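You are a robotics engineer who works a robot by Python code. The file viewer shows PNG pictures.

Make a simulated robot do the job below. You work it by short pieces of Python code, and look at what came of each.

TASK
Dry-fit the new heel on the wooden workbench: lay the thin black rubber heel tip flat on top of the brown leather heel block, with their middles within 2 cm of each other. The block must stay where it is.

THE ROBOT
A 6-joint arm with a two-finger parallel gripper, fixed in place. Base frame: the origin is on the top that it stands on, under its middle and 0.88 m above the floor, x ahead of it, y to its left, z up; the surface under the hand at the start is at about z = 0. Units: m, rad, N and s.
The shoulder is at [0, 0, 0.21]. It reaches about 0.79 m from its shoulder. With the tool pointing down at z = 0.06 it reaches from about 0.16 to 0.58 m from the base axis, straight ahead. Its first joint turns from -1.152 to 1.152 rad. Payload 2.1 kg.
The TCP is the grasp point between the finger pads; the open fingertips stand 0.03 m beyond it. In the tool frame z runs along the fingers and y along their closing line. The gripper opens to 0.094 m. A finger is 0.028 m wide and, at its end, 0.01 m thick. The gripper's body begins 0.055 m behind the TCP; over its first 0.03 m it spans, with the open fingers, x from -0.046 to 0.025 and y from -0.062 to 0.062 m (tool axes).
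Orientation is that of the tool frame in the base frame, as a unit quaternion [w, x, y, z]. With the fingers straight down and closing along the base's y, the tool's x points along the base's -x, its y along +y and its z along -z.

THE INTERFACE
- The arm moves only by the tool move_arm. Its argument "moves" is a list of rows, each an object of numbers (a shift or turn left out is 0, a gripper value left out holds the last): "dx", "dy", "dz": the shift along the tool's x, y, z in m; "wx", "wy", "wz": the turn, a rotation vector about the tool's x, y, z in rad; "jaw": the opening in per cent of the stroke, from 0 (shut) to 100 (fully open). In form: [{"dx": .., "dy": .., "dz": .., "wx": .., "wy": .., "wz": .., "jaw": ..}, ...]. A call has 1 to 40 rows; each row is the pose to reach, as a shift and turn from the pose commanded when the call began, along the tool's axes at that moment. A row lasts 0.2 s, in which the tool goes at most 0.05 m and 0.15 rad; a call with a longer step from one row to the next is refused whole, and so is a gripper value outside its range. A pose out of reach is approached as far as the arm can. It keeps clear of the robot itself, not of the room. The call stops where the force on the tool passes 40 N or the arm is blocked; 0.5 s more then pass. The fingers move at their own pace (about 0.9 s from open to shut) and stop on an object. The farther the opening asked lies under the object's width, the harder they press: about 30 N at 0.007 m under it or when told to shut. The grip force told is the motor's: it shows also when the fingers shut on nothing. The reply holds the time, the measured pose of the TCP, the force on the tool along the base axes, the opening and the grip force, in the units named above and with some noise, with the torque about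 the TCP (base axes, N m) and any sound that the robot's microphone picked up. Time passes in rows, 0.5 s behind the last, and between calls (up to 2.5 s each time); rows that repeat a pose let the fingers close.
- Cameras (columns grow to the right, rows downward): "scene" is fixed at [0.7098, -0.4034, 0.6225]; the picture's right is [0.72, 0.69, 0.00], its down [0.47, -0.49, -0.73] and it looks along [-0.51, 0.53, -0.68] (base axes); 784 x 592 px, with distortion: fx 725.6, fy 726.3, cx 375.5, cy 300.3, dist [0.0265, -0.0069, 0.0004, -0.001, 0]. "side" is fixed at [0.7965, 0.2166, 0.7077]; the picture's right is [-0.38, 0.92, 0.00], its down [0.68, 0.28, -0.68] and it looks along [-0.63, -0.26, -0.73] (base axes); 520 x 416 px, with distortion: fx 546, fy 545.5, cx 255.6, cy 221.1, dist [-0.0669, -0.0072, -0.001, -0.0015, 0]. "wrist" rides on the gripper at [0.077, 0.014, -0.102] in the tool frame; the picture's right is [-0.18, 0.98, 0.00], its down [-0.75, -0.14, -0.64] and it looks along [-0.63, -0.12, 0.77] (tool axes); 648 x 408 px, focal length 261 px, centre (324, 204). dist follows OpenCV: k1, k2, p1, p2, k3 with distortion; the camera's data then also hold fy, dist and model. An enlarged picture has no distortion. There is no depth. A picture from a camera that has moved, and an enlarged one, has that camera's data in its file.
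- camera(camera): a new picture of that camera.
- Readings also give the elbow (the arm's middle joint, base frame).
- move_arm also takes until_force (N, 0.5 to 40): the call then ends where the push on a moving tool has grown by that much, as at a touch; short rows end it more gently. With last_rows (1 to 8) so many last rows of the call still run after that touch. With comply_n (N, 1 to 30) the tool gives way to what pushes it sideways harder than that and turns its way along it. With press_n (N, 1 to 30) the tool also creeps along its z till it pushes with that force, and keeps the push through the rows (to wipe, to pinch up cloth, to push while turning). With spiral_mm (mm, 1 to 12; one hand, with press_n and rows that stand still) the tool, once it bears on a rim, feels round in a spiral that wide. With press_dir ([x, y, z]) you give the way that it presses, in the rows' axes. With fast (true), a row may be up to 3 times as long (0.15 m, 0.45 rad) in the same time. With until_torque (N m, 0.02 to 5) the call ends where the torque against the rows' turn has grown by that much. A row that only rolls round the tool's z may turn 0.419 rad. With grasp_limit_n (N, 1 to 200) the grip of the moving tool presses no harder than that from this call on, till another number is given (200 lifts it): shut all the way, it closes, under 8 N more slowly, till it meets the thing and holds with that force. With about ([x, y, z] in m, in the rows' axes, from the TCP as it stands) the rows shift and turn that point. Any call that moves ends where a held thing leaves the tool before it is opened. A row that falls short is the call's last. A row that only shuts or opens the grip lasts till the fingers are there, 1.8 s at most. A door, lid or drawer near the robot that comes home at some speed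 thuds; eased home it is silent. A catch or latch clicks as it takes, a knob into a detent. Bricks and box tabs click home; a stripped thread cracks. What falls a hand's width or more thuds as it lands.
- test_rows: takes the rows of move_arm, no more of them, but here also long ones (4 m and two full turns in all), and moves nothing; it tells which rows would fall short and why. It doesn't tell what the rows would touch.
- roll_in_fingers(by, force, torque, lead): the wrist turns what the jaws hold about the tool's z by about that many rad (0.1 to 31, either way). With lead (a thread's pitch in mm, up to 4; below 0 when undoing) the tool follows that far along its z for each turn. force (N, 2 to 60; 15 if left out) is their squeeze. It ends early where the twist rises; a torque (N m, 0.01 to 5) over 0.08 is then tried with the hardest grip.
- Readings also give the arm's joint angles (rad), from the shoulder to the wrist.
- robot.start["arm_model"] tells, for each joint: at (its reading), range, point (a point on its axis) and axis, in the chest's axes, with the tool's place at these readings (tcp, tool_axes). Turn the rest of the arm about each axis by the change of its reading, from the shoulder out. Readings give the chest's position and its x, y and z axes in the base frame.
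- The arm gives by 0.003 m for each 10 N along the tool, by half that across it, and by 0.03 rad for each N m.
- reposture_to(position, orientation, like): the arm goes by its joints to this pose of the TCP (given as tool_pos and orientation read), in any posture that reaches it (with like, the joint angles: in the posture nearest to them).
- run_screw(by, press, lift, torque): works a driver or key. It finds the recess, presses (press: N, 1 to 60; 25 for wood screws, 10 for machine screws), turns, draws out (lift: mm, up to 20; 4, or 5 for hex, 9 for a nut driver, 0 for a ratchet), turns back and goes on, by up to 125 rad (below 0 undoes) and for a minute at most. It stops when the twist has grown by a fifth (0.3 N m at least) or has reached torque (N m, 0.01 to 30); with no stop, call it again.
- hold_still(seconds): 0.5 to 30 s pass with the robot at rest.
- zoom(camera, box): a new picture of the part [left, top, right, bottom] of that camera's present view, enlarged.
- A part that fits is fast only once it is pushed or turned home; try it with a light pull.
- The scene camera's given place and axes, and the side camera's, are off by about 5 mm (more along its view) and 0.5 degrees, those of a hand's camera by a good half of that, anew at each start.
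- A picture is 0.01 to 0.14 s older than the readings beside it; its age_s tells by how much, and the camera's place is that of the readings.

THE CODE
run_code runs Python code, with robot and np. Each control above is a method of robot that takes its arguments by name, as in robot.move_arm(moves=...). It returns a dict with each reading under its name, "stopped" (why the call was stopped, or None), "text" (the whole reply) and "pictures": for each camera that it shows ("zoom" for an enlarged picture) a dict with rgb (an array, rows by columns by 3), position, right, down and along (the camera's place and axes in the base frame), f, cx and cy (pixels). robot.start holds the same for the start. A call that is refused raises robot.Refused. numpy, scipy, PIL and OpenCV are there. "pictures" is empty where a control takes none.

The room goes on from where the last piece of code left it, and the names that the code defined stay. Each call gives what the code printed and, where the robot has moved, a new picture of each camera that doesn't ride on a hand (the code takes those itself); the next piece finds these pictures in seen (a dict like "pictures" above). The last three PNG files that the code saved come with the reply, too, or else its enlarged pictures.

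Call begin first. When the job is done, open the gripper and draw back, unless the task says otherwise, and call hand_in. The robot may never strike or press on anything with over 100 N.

Request:
begin()

```text
The code runs in /workdir/runs/start0.
clock: 0.0
tool_pos: [0.2518, 0.1723, 0.2803]
orientation: [0.002, 0.001, 1.0, 0.0]
wrist_force: [0.7, 0.2, 0.5]
wrist_torque: [0.0, 0.02, 0.0]
finger_gap: 0.0939
finger_force: 0.2
joint angles: [-0.597, -0.18, 0.0, 1.492, -0.002, 1.569, 0.599]
elbow: [-0.036, -0.0242, 0.4561]
chest position: [0.0002, 0.0002, 0.2102]
chest axes: [[1.0, 0.0, 0.0], [0.0, 1.0, 0.0], [0.0, 0.0, 1.0]]
at 0 s; pictures: scene, side
```

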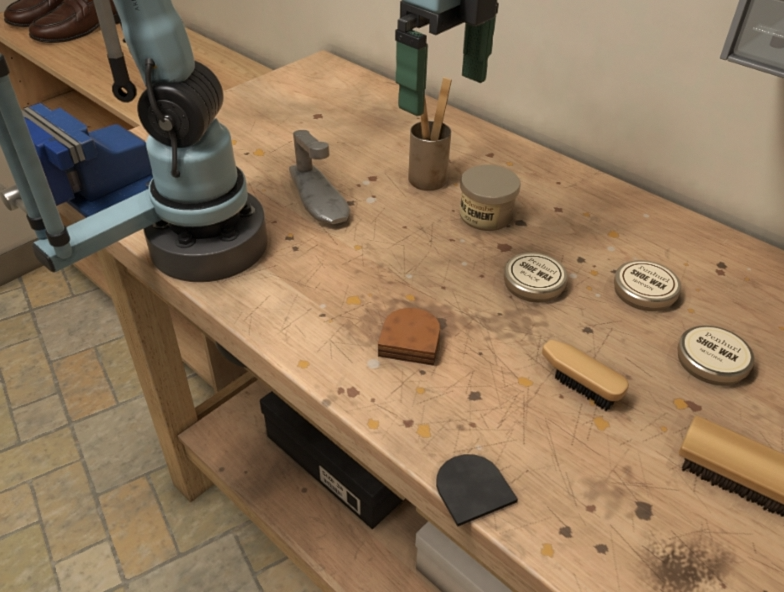

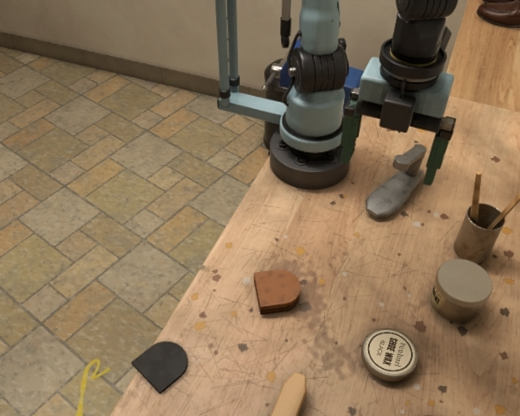

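```python
print(robot.start.keys())
print(robot.start['arm_model'])
for k,v in robot.start['pictures'].items():
    print(k,{a:b for a,b in v.items() if a!='rgb'})
from PIL import Image
z1=robot.zoom(camera='scene',box=[410,430,540,540])
z2=robot.zoom(camera='scene',box=[350,285,470,385])
z3=robot.zoom(camera='side',box=[110,320,210,410])
print(z1['text'])
for z in (z1,z2,z3):
    print({a:b for a,b in z['pictures']['zoom'].items() if a!='rgb'}, z['pictures']['zoom']['rgb'].shape)
```

```text
dict_keys(['stopped', 'text', 'clock', 'tool_pos', 'orientation', 'wrist_force', 'wrist_torque', 'finger_gap', 'finger_force', 'joint angles', 'elbow', 'chest position', 'chest axes', 'pictures', 'arm_model'])
{'at': [-0.59673, -0.18012, 0.0, 1.49261, -0.00122, 1.5694, 0.59795], 'range': [[-1.11701, 1.11701], [-0.90757, 1.46608], [0.0, 0.0], [0.48869, 2.9147], [-2.86234, 2.86234], [-2.00713, 2.00713], [-3.00197, 3.00197]], 'point': [[0.0, 0.0, -0.11], [0.0, 0.0, 0.0], [-0.0111, -0.0076, 0.0738], [-0.0371, -0.0252, 0.246], [0.1691, 0.1149, 0.2655], [0.2518, 0.1711, 0.2655], [0.2519, 0.1711, 0.2045]], 'axis': [[0.0, 0.0, -1.0], [0.0, 0.0, 0.0], [0.0, 0.0, 0.0], [0.0, 0.0, 0.0], [0.8272, 0.562, 0.0], [-0.5619, 0.8272, -0.0012], [0.0018, -0.0002, -1.0]], 'slides': [False, False, False, False, False, False, False], 'tcp': [0.2522, 0.171, 0.0695], 'tool_axes': [[-1.0, 0.0012, -0.0018], [0.0012, 1.0, -0.0002], [0.0018, -0.0002, -1.0]]}
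scene {'position': array([ 0.7098, -0.4034,  0.6225]), 'right': array([0.7204, 0.6936, 0.    ]), 'down': array([ 0.4719, -0.4901, -0.7329]), 'along': array([-0.5083,  0.528 , -0.6803]), 'f': 725.6, 'cx': 375.5, 'cy': 300.3, 'fy': 726.3, 'dist': array([ 0.0265, -0.0069,  0.0004, -0.001 ,  0.    ]), 'model': 'radial', 'age_s': 0.069}
wrist {'position': array([0.1753, 0.1856, 0.3811]), 'right': array([ 1.845e-01,  9.828e-01, -1.000e-04]), 'down': array([ 0.7526, -0.1412,  0.6431]), 'along': array([ 0.632 , -0.1187, -0.7658]), 'f': 261.1, 'cx': 324.0, 'cy': 204.0, 'age_s': 0.038}
side {'position': array([0.7965, 0.2166, 0.7077]), 'right': array([-0.3831,  0.9237,  0.    ]), 'down': array([ 0.6758,  0.2803, -0.6817]), 'along': array([-0.6297, -0.2611, -0.7317]), 'f': 546.0, 'cx': 255.6, 'cy': 221.1, 'fy': 545.5, 'dist': array([-0.0669, -0.0072, -0.001 , -0.0015,  0.    ]), 'model': 'radial', 'age_s': 0.057}
5.41 times; it has an f, cx and cy of its own
{'position': array([ 0.7098, -0.4034,  0.6225]), 'right': array([0.7204, 0.6936, 0.    ]), 'down': array([ 0.4719, -0.4901, -0.7329]), 'along': array([-0.5083,  0.528 , -0.6803]), 'f': 3923.5, 'cx': -145.4, 'cy': -699.5, 'age_s': 0.069} (591, 784, 3)
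{'position': array([ 0.7098, -0.4034,  0.6225]), 'right': array([0.7204, 0.6936, 0.    ]), 'down': array([ 0.4719, -0.4901, -0.7329]), 'along': array([-0.5083,  0.528 , -0.6803]), 'f': 4295.1, 'cx': 187.7, 'cy': 90.6, 'age_s': 0.069} (591, 784, 3)
{'position': array([0.7965, 0.2166, 0.7077]), 'right': array([-0.3831,  0.9237,  0.    ]), 'down': array([ 0.6758,  0.2803, -0.6817]), 'along': array([-0.6297, -0.2611, -0.7317]), 'f': 2466.2, 'cx': 696.0, 'cy': -448.8, 'age_s': 0.057} (417, 520, 3)
at 0 s; pictures: 002_zoom.png, 003_zoom.png, 004_zoom.png
```

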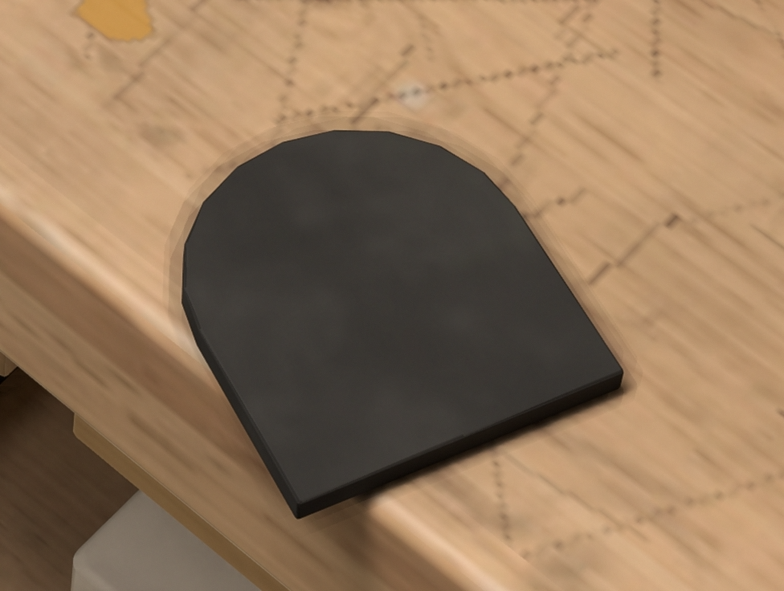

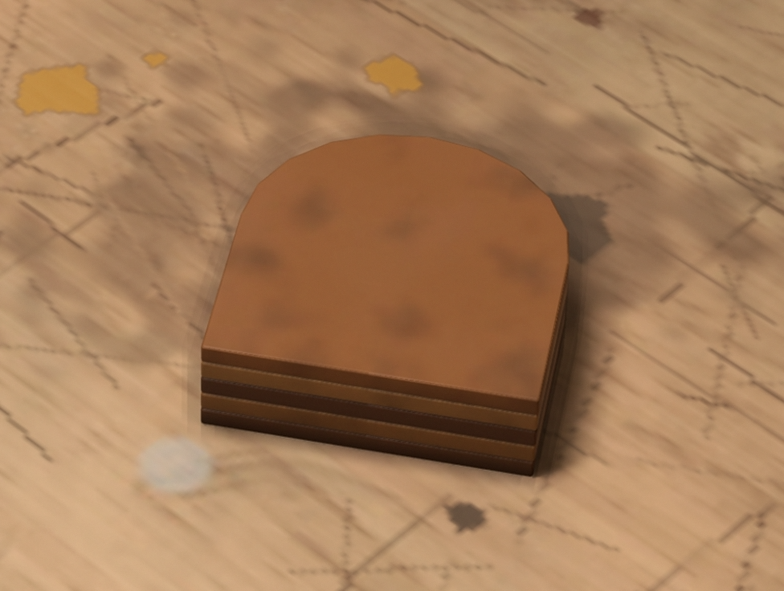

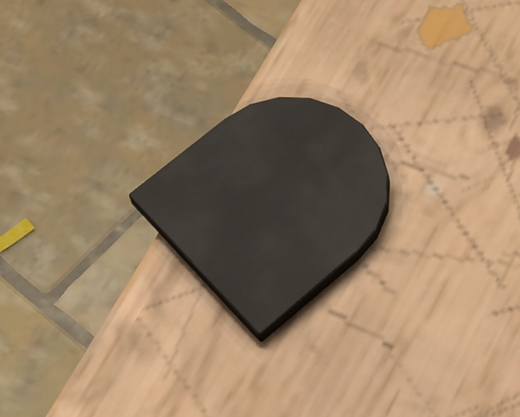

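```python
import cv2
def ray(cam,u,v):
    f=cam['f'];fy=cam.get('fy',f)
    if 'dist' in cam:
        K=np.array([[f,0,cam['cx']],[0,fy,cam['cy']],[0,0,1]])
        x,y=cv2.undistortPoints(np.array([[[u,v]]],float),K,np.array(cam['dist']))[0,0]
    else:
        x=(u-cam['cx'])/f;y=(v-cam['cy'])/fy
    d=np.array(cam['along'])+x*np.array(cam['right'])+y*np.array(cam['down'])
    return np.array(cam['position']),d/np.linalg.norm(d)
def onz(cam,u,v,z):
    p,d=ray(cam,u,v);return p+d*(z-p[2])/d[2]
def tri(*obs):
    A=np.zeros((3,3));b=np.zeros(3);R=[]
    for c,u,v in obs:
        p,d=ray(c,u,v);M=np.eye(3)-np.outer(d,d);A+=M;b+=M@p;R.append((p,M))
    X=np.linalg.solve(A,b)
    return X,[float(np.linalg.norm(M@(X-p))) for p,M in R]
def proj(cam,X):
    d=np.array(X)-cam['position'];z=d@cam['along']
    x=d@cam['right']/z;y=d@cam['down']/z
    if 'dist' in cam:
        k1,k2,p1,p2,k3=cam['dist'];r2=x*x+y*y;s=1+k1*r2+k2*r2*r2+k3*r2**3
        x,y=x*s+2*p1*x*y+p2*(r2+2*x*x),y*s+p1*(r2+2*y*y)+2*p2*x*y
    return np.array([cam['cx']+cam['f']*x,cam['cy']+cam.get('fy',cam['f'])*y])
np.set_printoptions(precision=4,suppress=True)
c1=z1['pictures']['zoom'];c2=z2['pictures']['zoom'];c3=z3['pictures']['zoom']
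print(tri((c1,299,503),(c3,130,194)))
print(tri((c1,623,371),(c3,261,334)))
for n,(u,v) in dict(A=(299,503),B=(623,371),t=(340,130),l=(183,290),r=(517,207)).items(): print(n,onz(c1,u,v,0.005))
print('bottom',onz(c1,621,389,0),onz(c1,298,518,0))
for n,(u,v) in dict(A=(202,347),B=(538,402),t=(420,136),l=(240,215),r=(568,260)).items(): print(n,onz(c2,u,v,0.023))
print('bottom',onz(c2,202,422,0),onz(c2,534,476,0))
z4=robot.zoom(camera='side',box=[230,250,330,330])
z5=robot.zoom(camera='scene',box=[300,380,600,592])
```

```text
(array([ 0.516 , -0.092 ,  0.0059]), [0.0015484647967384424, 0.001548464796738369])
(array([ 0.5409, -0.0315,  0.0057]), [0.0017258411930275446, 0.001725841193027652])
A [ 0.5173 -0.092   0.005 ]
B [ 0.5425 -0.0315  0.005 ]
t [ 0.4737 -0.0262  0.005 ]
l [ 0.475  -0.0733  0.005 ]
r [ 0.508  -0.0168  0.005 ]
bottom [ 0.5431 -0.0318  0.    ] [ 0.5175 -0.0918  0.    ]
A [0.3142 0.0115 0.023 ]
B [0.3703 0.0454 0.023 ]
t [0.3052 0.0848 0.023 ]
l [0.2946 0.0429 0.023 ]
r [0.3498 0.0785 0.023 ]
bottom [0.3132 0.0127 0.    ] [0.3695 0.0471 0.    ]
at 0 s; pictures: 005_zoom.png, 006_zoom.png
```

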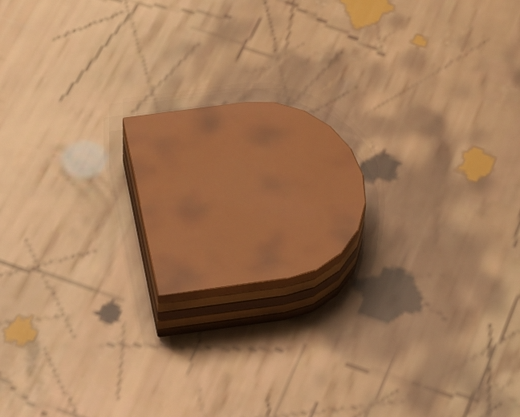

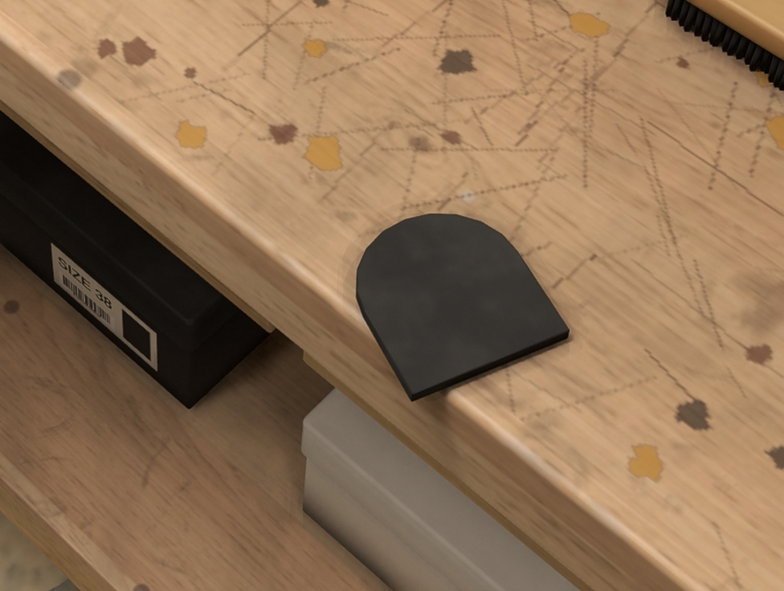

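```python
from scipy.spatial.transform import Rotation as Rot
c4=z4['pictures']['zoom']
print(tri((c2,202,347),(c4,123,118)),tri((c2,538,402),(c4,158,296)),tri((c2,534,476),(c4,158,337)))
def Rq(q): return Rot.from_quat([q[1],q[2],q[3],q[0]])
R0=Rot.from_matrix(np.diag([-1.,1,-1]))
def Ryaw(deg): return Rot.from_euler('z',deg,degrees=True)*R0
last=robot.start
def show(r):
    print({k:r[k] for k in ('stopped','clock','tool_pos','orientation','wrist_force','wrist_torque','finger_gap','finger_force') if k in r})
def mkrows(p,R,step=0.03,rstep=0.1,jaw=None,hold=0,n=None):
    p0=np.array(last['tool_pos']);Rc=Rq(last['orientation'])
    d=Rc.inv().apply(np.array(p)-p0);w=(Rc.inv()*R).as_rotvec() if R is not None else np.zeros(3)
    if n is None: n=max(1,int(np.ceil(max(np.linalg.norm(d)/step,np.linalg.norm(w)/rstep))))
    rows=[]
    for i in list(range(1,n+1))+[n]*hold:
        s=i/n
        row=dict(dx=d[0]*s,dy=d[1]*s,dz=d[2]*s,wx=w[0]*s,wy=w[1]*s,wz=w[2]*s)
        row={k:float(v) for k,v in row.items()}
        if jaw is not None: row['jaw']=jaw
        rows.append(row)
    return rows
def goto(p,R=None,step=0.03,rstep=0.1,jaw=None,hold=1,n=None,**kw):
    global last
    last=robot.move_arm(moves=mkrows(p,R,step,rstep,jaw,hold,n),**kw);show(last);return last
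def save(c,name,scale=1):
    im=Image.fromarray(np.asarray(c['rgb']).astype(np.uint8))
    if scale!=1: im=im.resize((im.width*scale,im.height*scale),Image.LANCZOS)
    im.save(name)
print(robot.test_rows(moves=mkrows([0.509,-0.053,0.13],Ryaw(-22.5)))['text'])
goto([0.45,-0.03,0.22],Ryaw(-22.5))
goto([0.509,-0.053,0.12],Ryaw(-22.5))
w1=robot.camera(camera='wrist')['pictures']['wrist'];save(w1,'w1.png',2)
```

```text
(array([0.3125, 0.0123, 0.0226]), [0.0012466950051909385, 0.0012466950051909576]) (array([0.3684, 0.0464, 0.0225]), [0.0014670193375620549, 0.001467019337562112]) (array([0.3686, 0.0466, 0.0016]), [0.0015331305694993346, 0.001533130569499203])
every row is in reach
{'stopped': None, 'clock': 2.5, 'tool_pos': [0.4512, -0.0308, 0.2178], 'orientation': [0.001, 0.195, 0.981, 0.001], 'wrist_force': [0.4, 0.1, -0.7], 'wrist_torque': [0.0, 0.03, -0.01], 'finger_gap': 0.0939, 'finger_force': 0.0}
{'stopped': None, 'clock': 3.9, 'tool_pos': [0.5059, -0.0528, 0.1202], 'orientation': [-0.003, 0.196, 0.981, -0.003], 'wrist_force': [0.1, -0.3, -0.4], 'wrist_torque': [-0.02, -0.01, -0.01], 'finger_gap': 0.0939, 'finger_force': 0.1}
at 4 s; pictures: scene, side, w1.png
```

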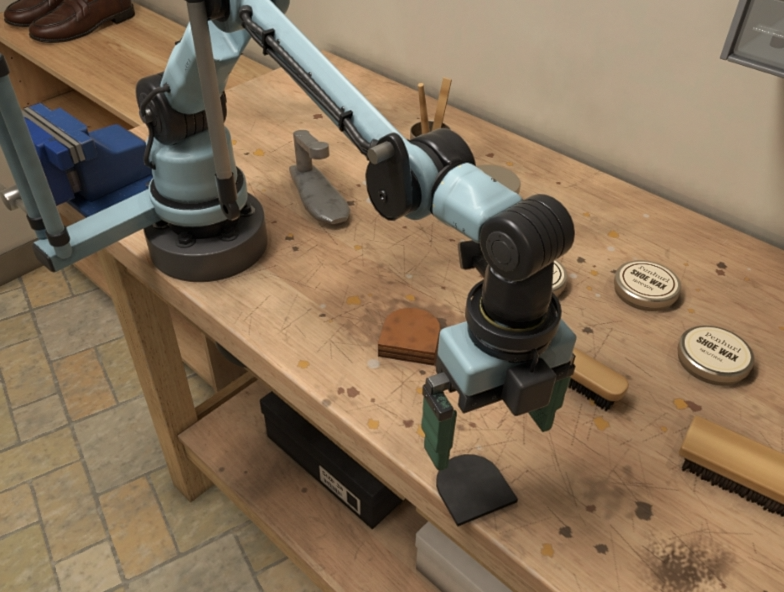

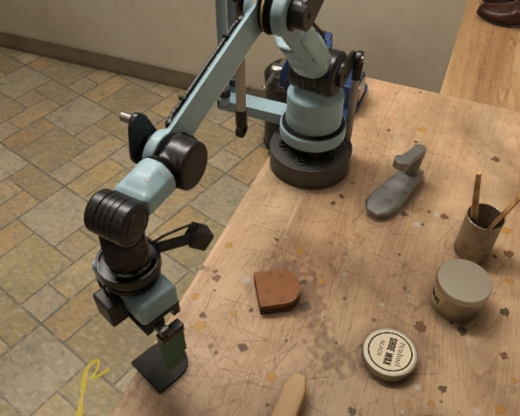

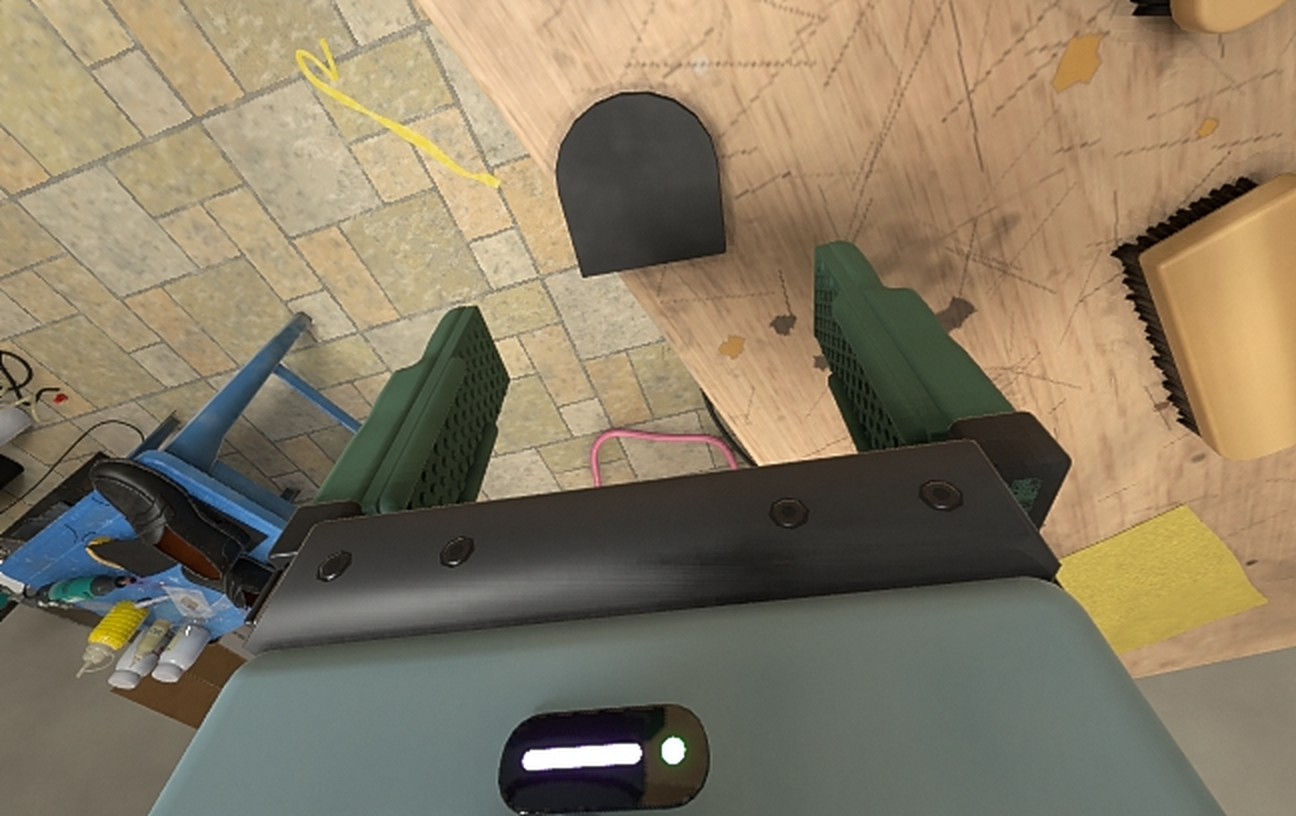

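```python
print({a:b for a,b in w1.items() if a!='rgb'})
A=onz(w1,583/2-.25,277/2-.25,0.005);B=onz(w1,725/2-.25,252/2-.25,0.005)
print(A,B,np.linalg.norm(A-B),np.degrees(np.arctan2(*(B-A)[[1,0]])))
for uv in [(556,178),(719,160),(635,92)]: print(onz(w1,uv[0]/2-.25,uv[1]/2-.25,0.005))
print(tri((c1,299,503),(c3,130,194),(w1,583/2-.25,277/2-.25)))
print(tri((c1,623,371),(c3,261,334),(w1,725/2-.25,252/2-.25)))
p=np.array(last['tool_pos']);Rc=Rq(last['orientation'])
for sy in (-1,1):
  for sx in (-1,1):
    print(sx,sy,proj(w1,p+Rc.apply([sx*0.014,sy*0.047,0.03]))*2, proj(seen['scene'],p+Rc.apply([sx*0.014,sy*0.047,0.03])))
z=robot.zoom(camera='scene',box=[400,380,580,530])
z=robot.zoom(camera='wrist',box=[200,30,460,210]);wz1=z['pictures']['zoom']
```

```text
{'position': array([ 0.4419, -0.0096,  0.2223]), 'right': array([ 0.5463,  0.8375, -0.0048]), 'down': array([ 0.6466, -0.4181,  0.638 ]), 'along': array([ 0.5324, -0.3518, -0.77  ]), 'f': 261.1, 'cx': 324.0, 'cy': 204.0, 'age_s': 0.049}
[ 0.5122 -0.0917  0.005 ] [ 0.5365 -0.0331  0.005 ] 0.06349649649277918 67.56053738868704
[ 0.473  -0.0749  0.005 ]
[ 0.5023 -0.0176  0.005 ]
[ 0.4656 -0.0322  0.005 ]
(array([ 0.5144, -0.0922,  0.0035]), [0.002587640442972101, 0.001242370496007892, 0.0016596195349995325])
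(array([ 0.5393, -0.032 ,  0.0031]), [0.003144799730123546, 0.0011133473705814034, 0.002265711336329066])
-1 -1 [507.3887 383.7418] [443.2106 466.4493]
1 -1 [472.4665 306.0327] [428.6882 441.7937]
-1 1 [810.208  336.8706] [535.9278 431.6651]
1 1 [811.6244 246.9768] [519.3828 408.9989]
at 4 s; pictures: 012_zoom.png, 013_zoom.png
```

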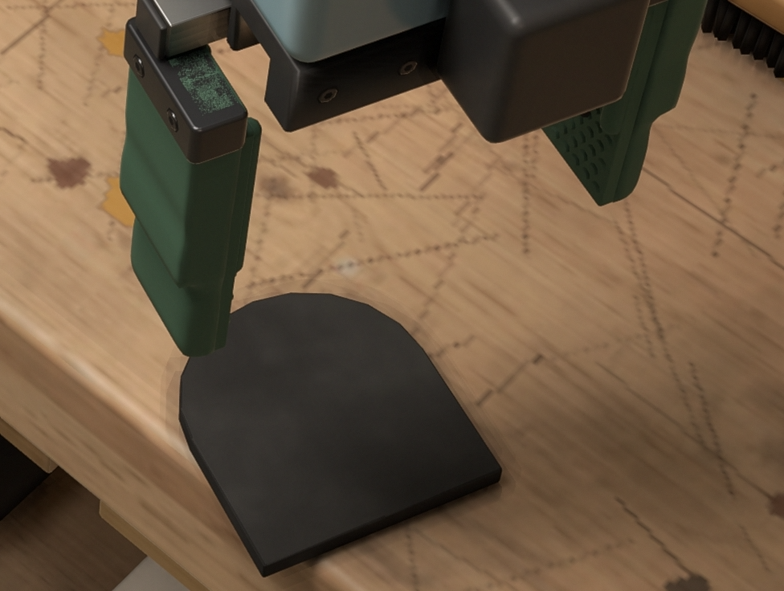

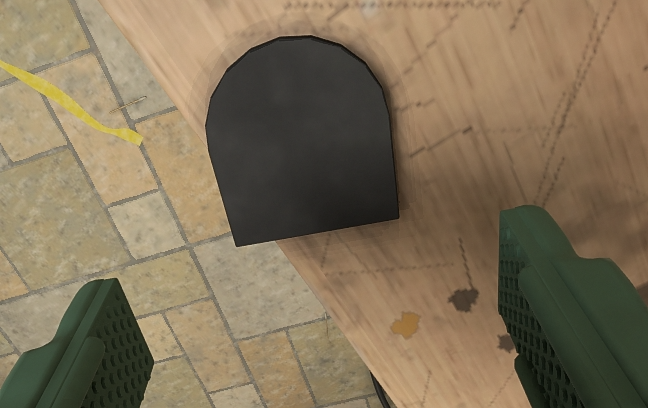

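```python
goto([0.5043,-0.0532,0.047],Ryaw(-22.5),step=0.015,hold=2)
w2=robot.camera(camera='wrist')['pictures']['wrist'];save(w2,'w2.png',2)
z=robot.zoom(camera='scene',box=[400,410,580,560]);save(z['pictures']['zoom'],'s.png')
z=robot.zoom(camera='side',box=[100,300,230,410]);save(z['pictures']['zoom'],'s2.png')
```

```text
{'stopped': None, 'clock': 5.3, 'tool_pos': [0.507, -0.0537, 0.0466], 'orientation': [0.0, 0.195, 0.981, 0.002], 'wrist_force': [-0.5, 0.3, -0.4], 'wrist_torque': [-0.02, 0.01, -0.02], 'finger_gap': 0.0939, 'finger_force': 0.1}
at 5 s; pictures: scene, side, w2.png, s.png, s2.png
```

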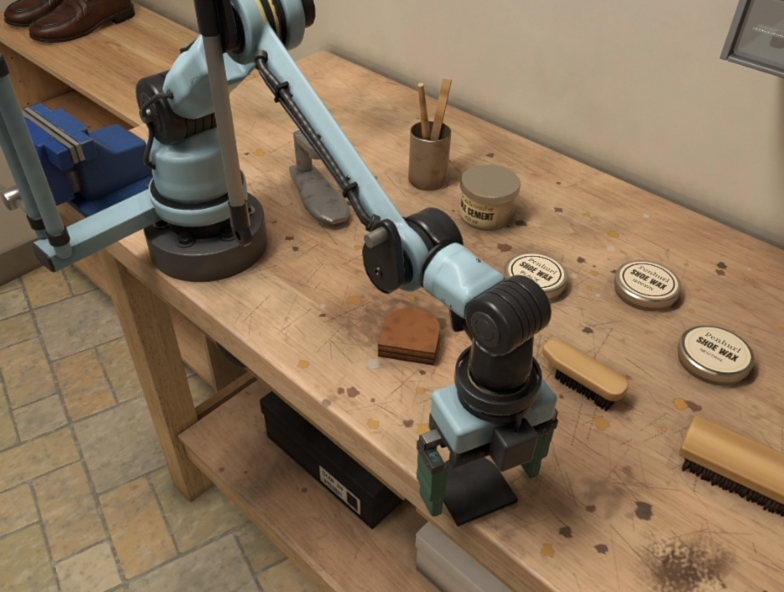

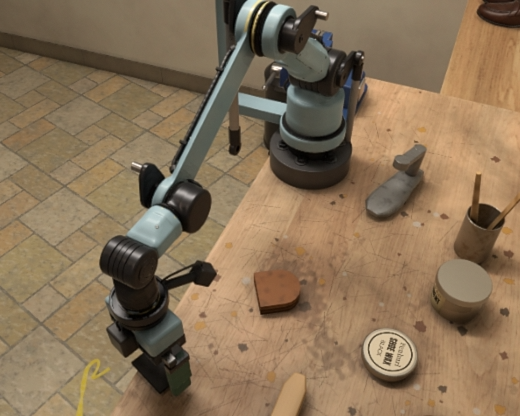

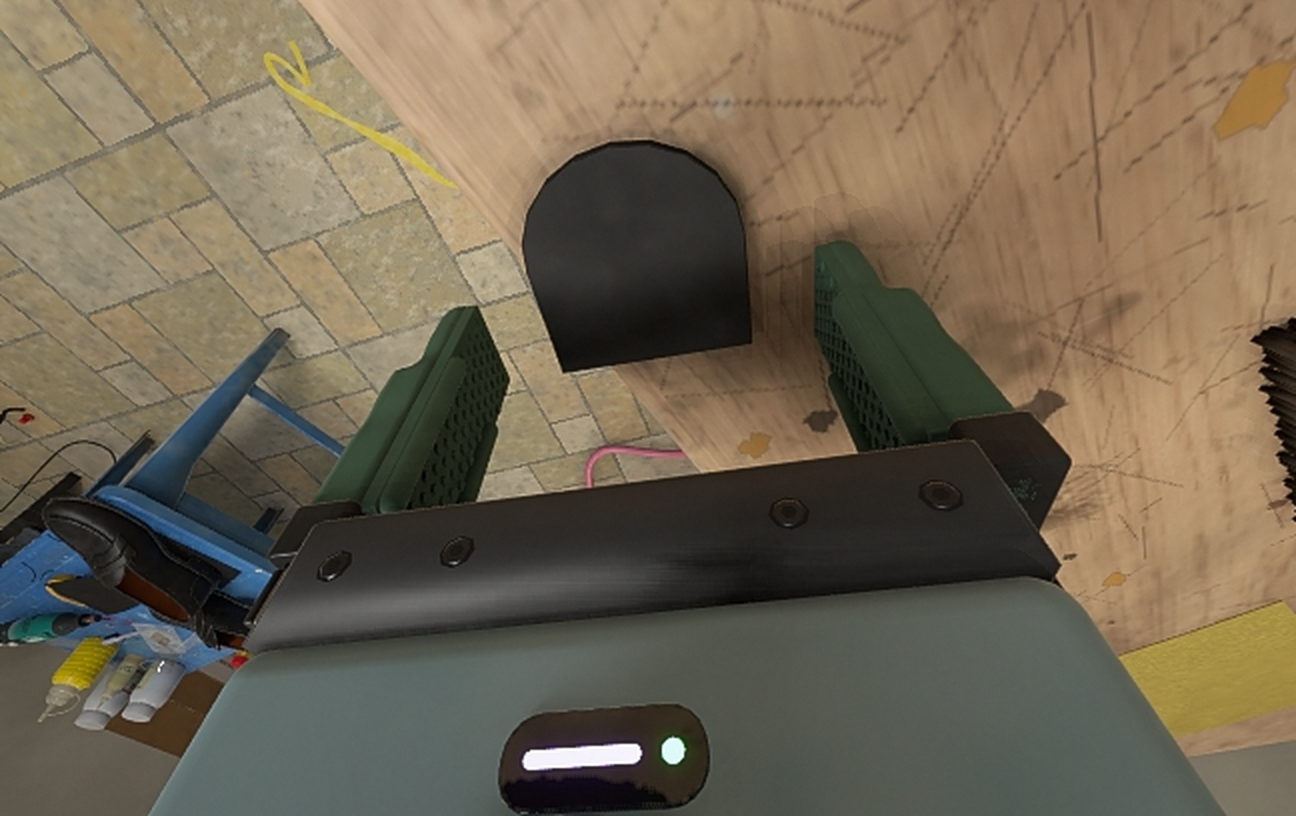

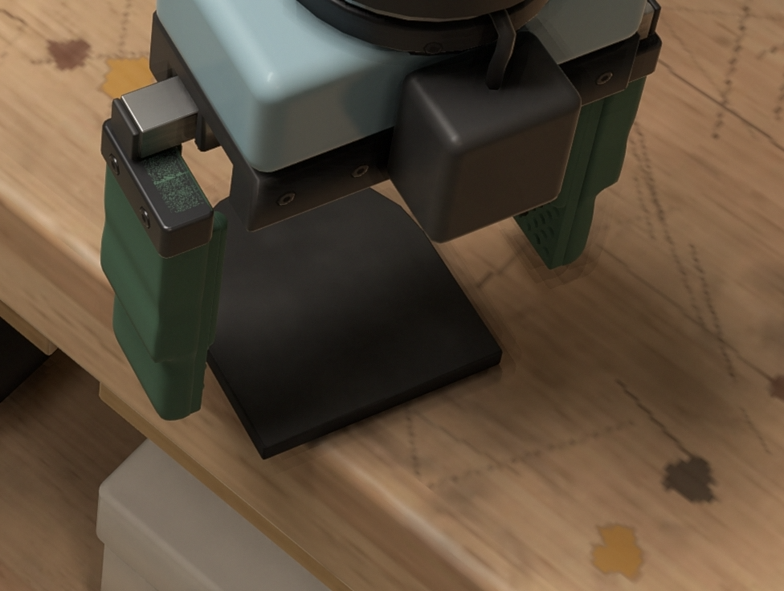

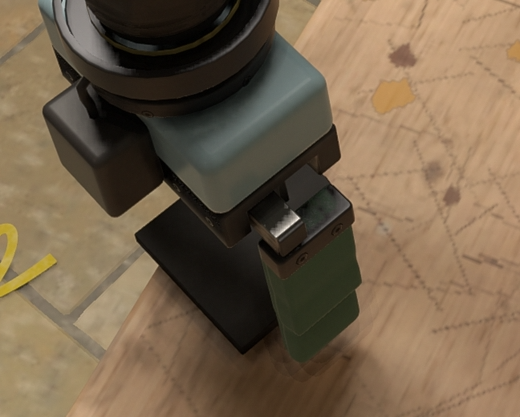

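```python
p=np.array(last['tool_pos']);Rc=Rq(last['orientation'])
for uv in [(563,372),(751,343),(523,250),(745,222),(635,142)]:
    X=onz(w2,uv[0]/2-.25,uv[1]/2-.25,0.005);print(X,Rc.inv().apply(X-p))
print(tri((w1,583/2-.25,277/2-.25),(w2,563/2-.25,372/2-.25)),tri((w1,725/2-.25,252/2-.25),(w2,751/2-.25,343/2-.25)))
rows=[dict(dx=0.002,dz=0.004),dict(dx=0.003,dz=0.008)]+[dict(dx=0.003,dz=0.008+0.001*i) for i in range(1,14)]
last=robot.move_arm(moves=rows,until_force=3);print(last['text'])
w3=robot.camera(camera='wrist')['pictures']['wrist'];save(w3,'w3.png',2)
z=robot.zoom(camera='scene',box=[400,410,580,560]);save(z['pictures']['zoom'],'s.png')
```

```text
[ 0.5114 -0.0906  0.005 ] [-0.0182 -0.0326  0.0415]
[ 0.5358 -0.0324  0.005 ] [-0.0185  0.0306  0.0417]
[ 0.4718 -0.073   0.005 ] [ 0.0251 -0.0314  0.0415]
[ 0.4992 -0.0164  0.005 ] [0.0214 0.0313 0.0417]
[ 0.466  -0.0305  0.005 ] [0.0468 0.0056 0.0417]
(array([ 0.5141, -0.0938, -0.0005]), [0.00010095504855089307, 0.00010095504855086888]) (array([ 0.538 , -0.0332,  0.0016]), [0.00027184490670139564, 0.0002718449067013629])
clock: 8.6
tool_pos: [0.5032, -0.0519, 0.03]
orientation: [0.0, 0.195, 0.981, 0.003]
wrist_force: [0.5, -0.7, 0.4]
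wrist_torque: [0.0, 0.02, -0.01]
finger_gap: 0.0939
finger_force: 0.1
joint angles: [0.105, 0.909, 0.0, 2.154, 0.003, 1.569, 0.288]
elbow: [0.1961, -0.019, 0.3623]
joints allow a turn about the tool's z of: [2.618, -3.142]
chest position: [0.0002, 0.0002, 0.2102]
chest axes: [[1.0, 0.0, 0.0], [0.0, 1.0, 0.0], [0.0, 0.0, 1.0]]
stopped in row 14: the force on the tool changed by as much as was asked; the commanded pose now lies on the row's line, as far along as the tool got
at 9 s; pictures: scene, side, w3.png, s.png
```

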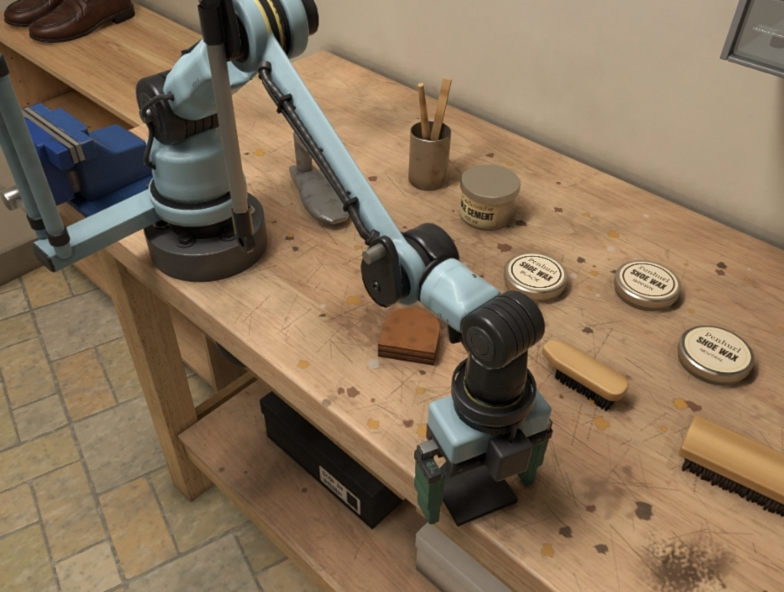

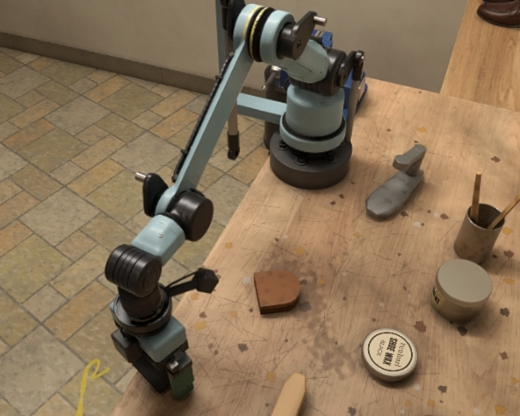

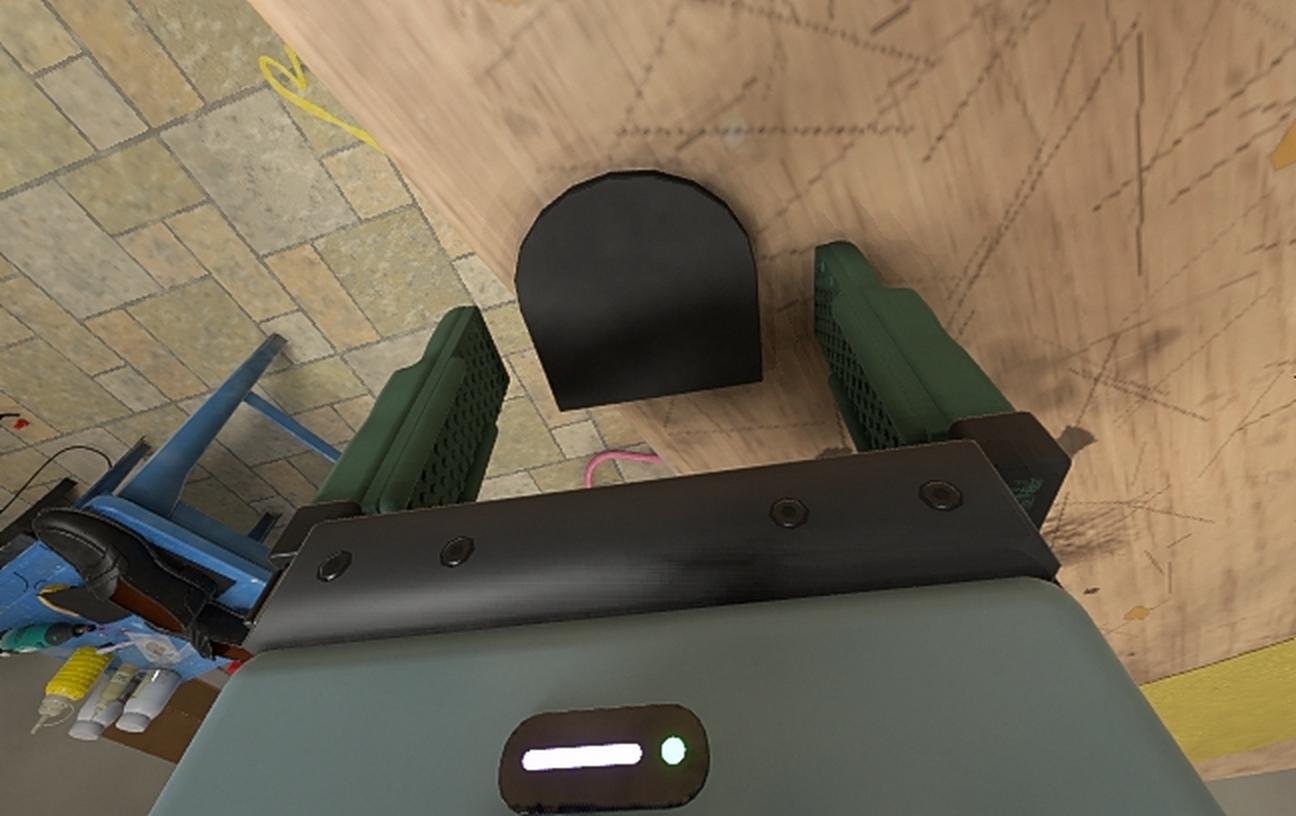

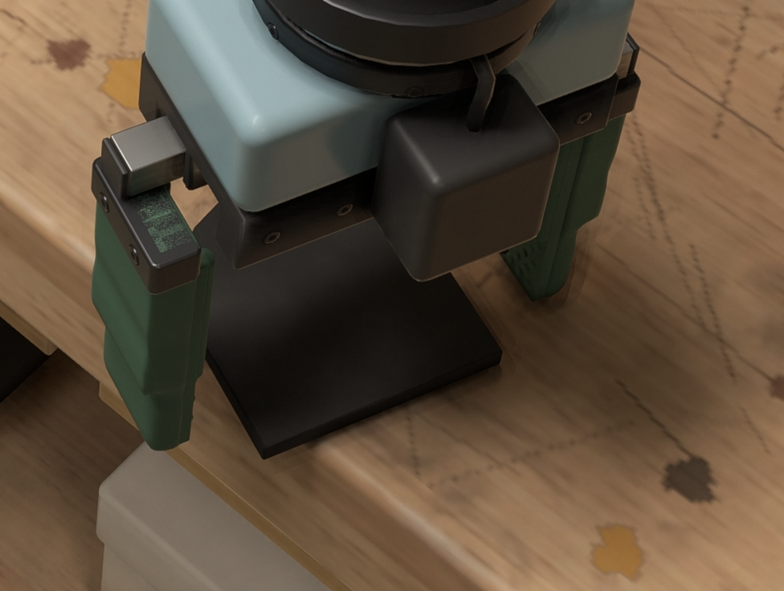

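```python
last=robot.move_arm(moves=[dict(dz=-0.0005,dy=-0.0007,jaw=j) for j in (100,92,85,80,77,77)]);show(last)
last=robot.move_arm(moves=[dict(jaw=j) for j in (73,70,67,64,60,55,55,55,55)],grasp_limit_n=14);print(last['text'])
w4=robot.camera(camera='wrist')['pictures']['wrist'];save(w4,'w4.png',2)
z=robot.zoom(camera='scene',box=[400,410,580,560]);save(z['pictures']['zoom'],'s.png')
```

```text
{'stopped': None, 'clock': 10.6, 'tool_pos': [0.5035, -0.0533, 0.0301], 'orientation': [0.0, 0.194, 0.981, 0.002], 'wrist_force': [-2.5, -3.4, 0.4], 'wrist_torque': [0.03, -0.01, 0.02], 'finger_gap': 0.0729, 'finger_force': 2.6}
clock: 13.2
tool_pos: [0.5037, -0.0521, 0.0298]
orientation: [0.0, 0.193, 0.981, 0.0]
wrist_force: [0.8, 0.0, 0.0]
mean force: [-1.0, -1.15, 0.13]
wrist_torque: [0.01, 0.02, 0.0]
finger_gap: 0.0651
finger_force: 13.9
joint angles: [0.105, 0.911, 0.0, 2.152, 0.0, 1.573, 0.284]
elbow: [0.1951, -0.0215, 0.3618]
joints allow a turn about the tool's z of: [2.618, -3.142]
chest position: [0.0002, 0.0002, 0.2102]
chest axes: [[1.0, 0.0, 0.0], [0.0, 1.0, 0.0], [0.0, 0.0, 1.0]]
at 13 s; pictures: scene, side, w4.png, s.png
```

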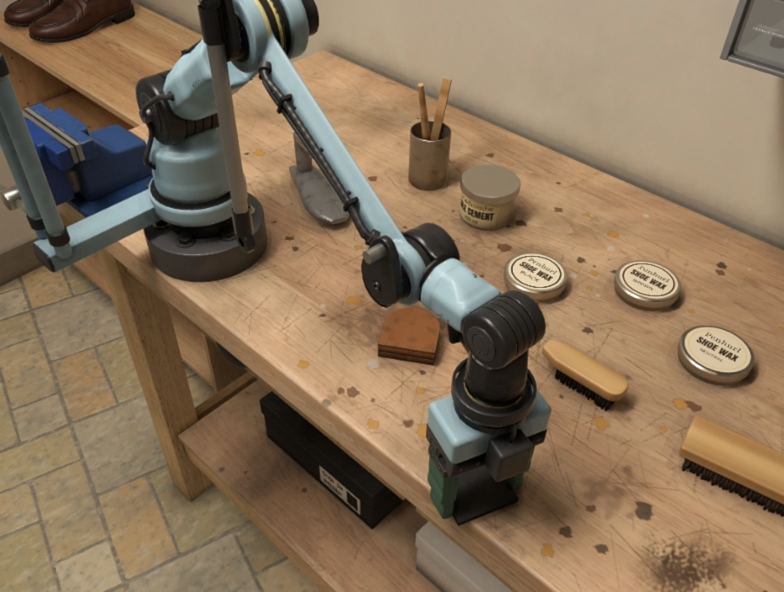

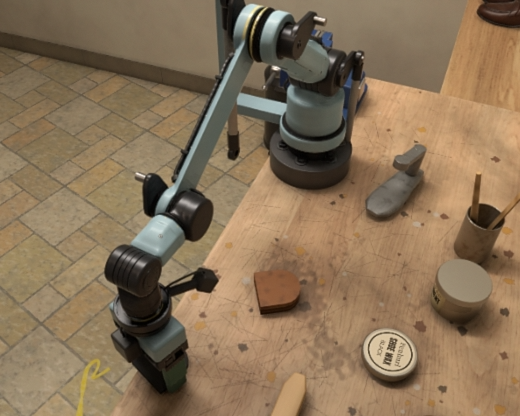

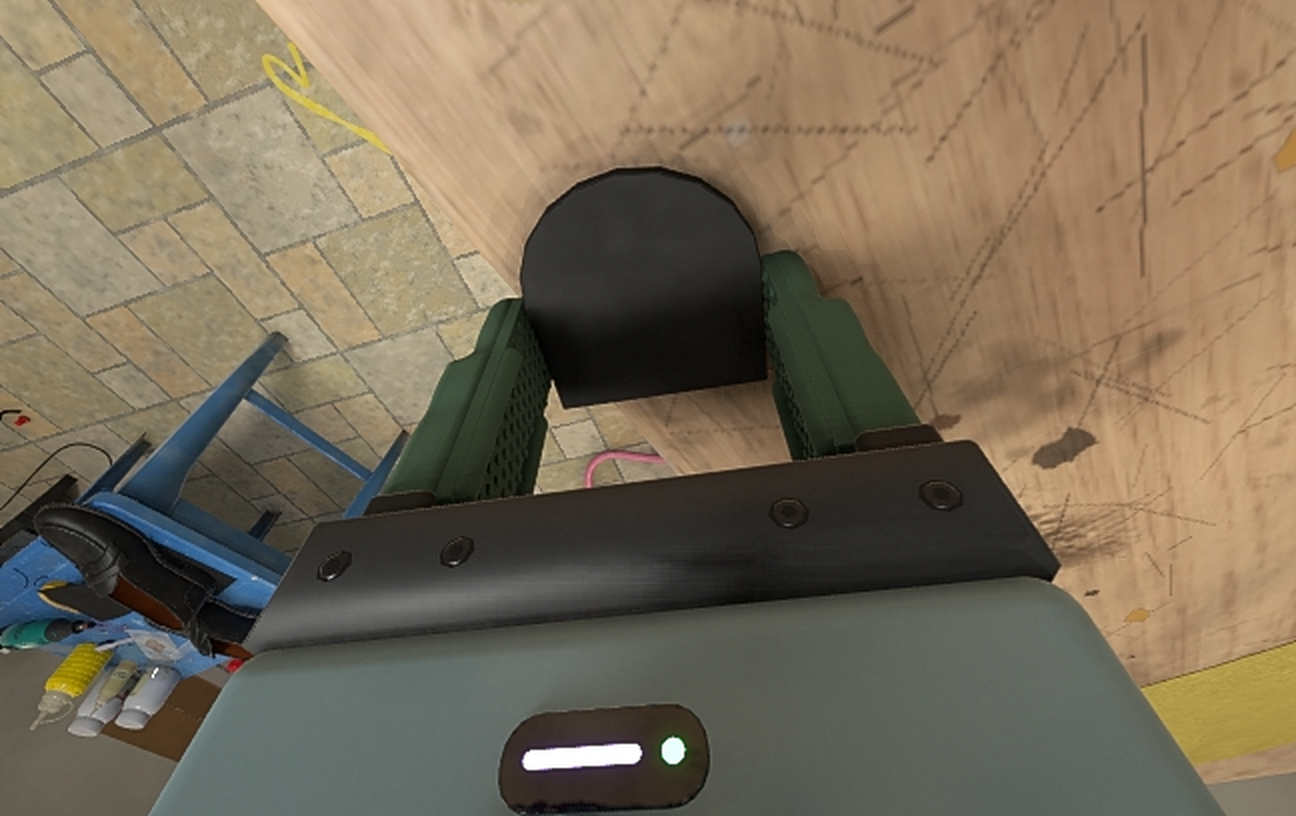

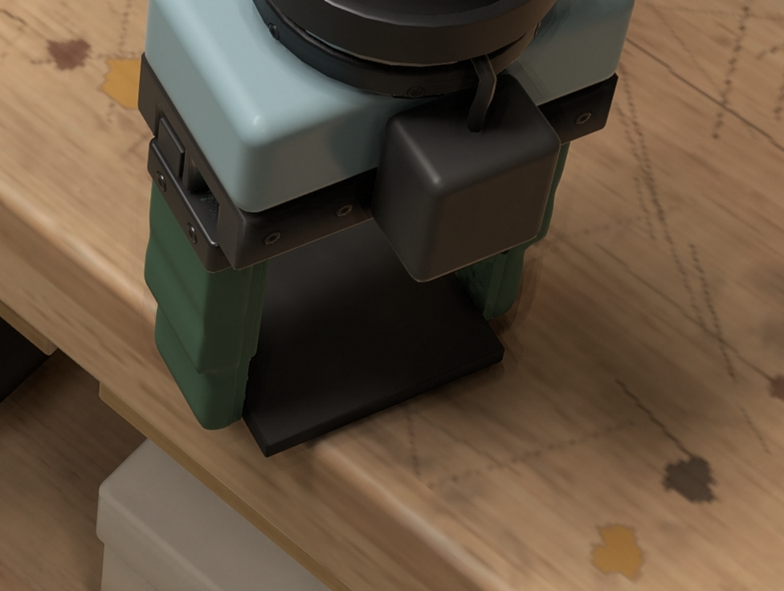

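```python
rows=[dict(dz=-0.002),dict(dz=-0.005),dict(dz=-0.008),dict(dz=-0.011,dy=0.003,dx=0.002),dict(dz=-0.013,dy=0.008,dx=0.006),dict(dz=-0.014,dy=0.014,dx=0.012),dict(dz=-0.015,dy=0.02,dx=0.018),dict(dz=-0.015,dy=0.02,dx=0.018)]
last=robot.move_arm(moves=rows);show(last)
w5=robot.camera(camera='wrist')['pictures']['wrist'];save(w5,'w5.png',2)
z=robot.zoom(camera='scene',box=[400,380,580,530]);save(z['pictures']['zoom'],'s.png')
```

```text
{'stopped': None, 'clock': 15.0, 'tool_pos': [0.494, -0.0276, 0.0452], 'orientation': [0.0, 0.192, 0.981, 0.0], 'wrist_force': [0.4, 0.2, 0.2], 'wrist_torque': [0.02, 0.01, 0.0], 'finger_gap': 0.0651, 'finger_force': 14.2}
at 15 s; pictures: scene, side, w5.png, s.png
```

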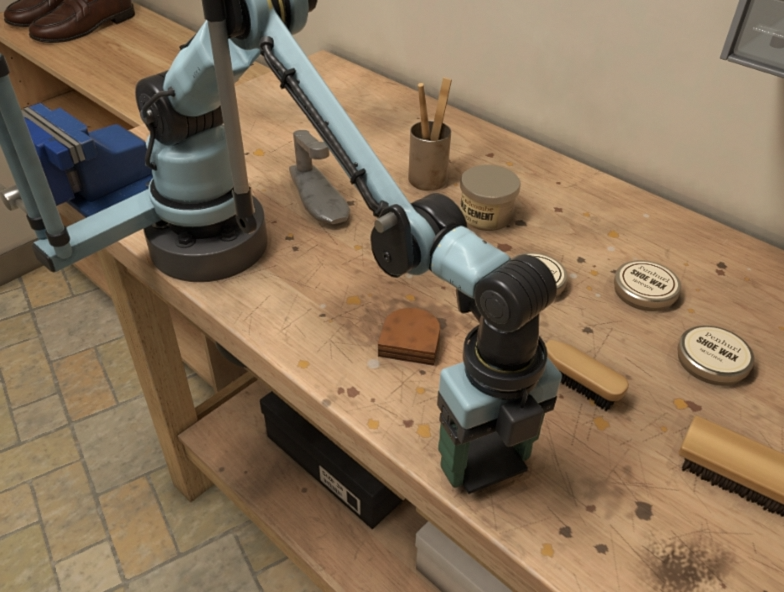

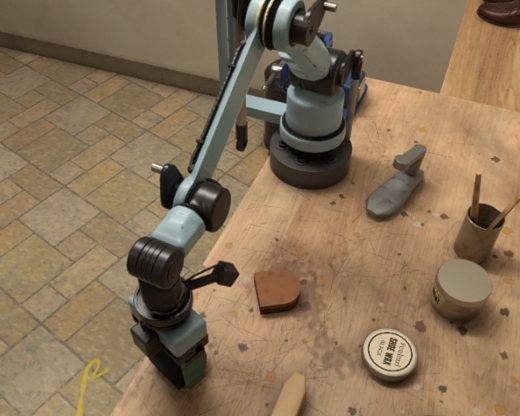

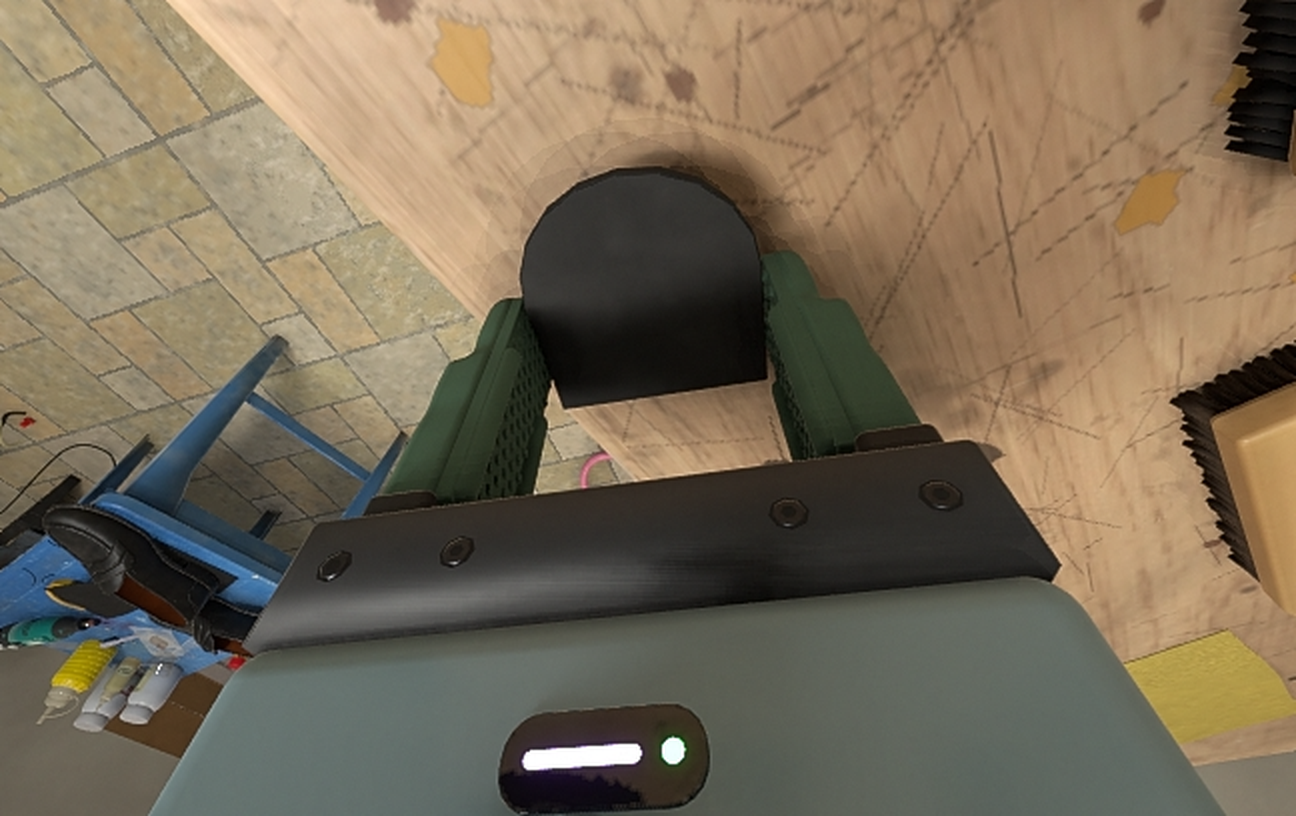

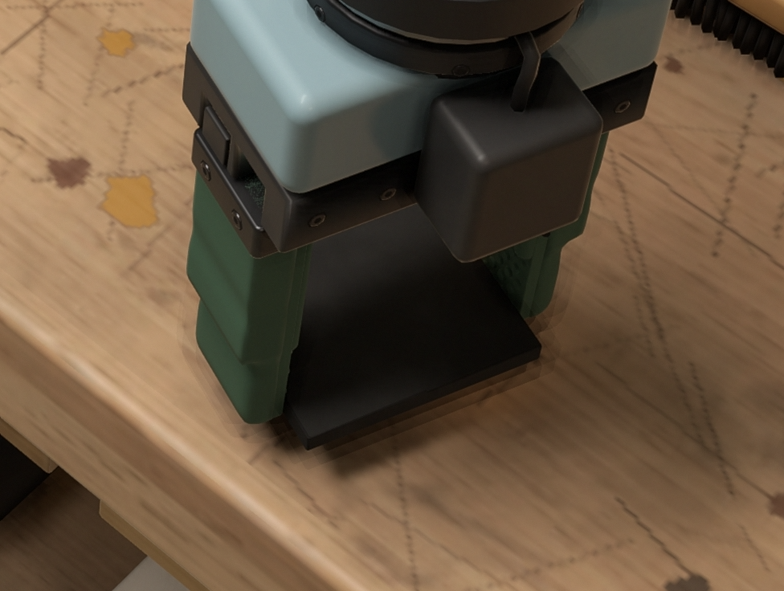

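```python
goto([0.48,-0.018,0.09],None,step=0.012,hold=0)
goto([0.365,-0.012,0.09],Ryaw(-58.6),step=0.015,rstep=0.07,hold=2)
w6=robot.camera(camera='wrist')['pictures']['wrist'];save(w6,'w6.png',2)
```

```text
{'stopped': None, 'clock': 16.3, 'tool_pos': [0.4793, -0.0185, 0.091], 'orientation': [-0.001, 0.193, 0.981, 0.0], 'wrist_force': [0.2, 0.5, 0.0], 'wrist_torque': [0.01, 0.01, 0.01], 'finger_gap': 0.0651, 'finger_force': 15.2}
{'stopped': 'stopped in row 8: the held thing left the tool; the commanded pose is now the measured one', 'clock': 18.3, 'tool_pos': [0.4085, -0.0149, 0.0881], 'orientation': [0.004, 0.382, 0.924, 0.004], 'wrist_force': [-0.1, -1.0, 0.8], 'wrist_torque': [-0.01, 0.01, 0.0], 'finger_gap': 0.0514, 'finger_force': 0.0}
at 18 s; pictures: scene, side, w6.png
```

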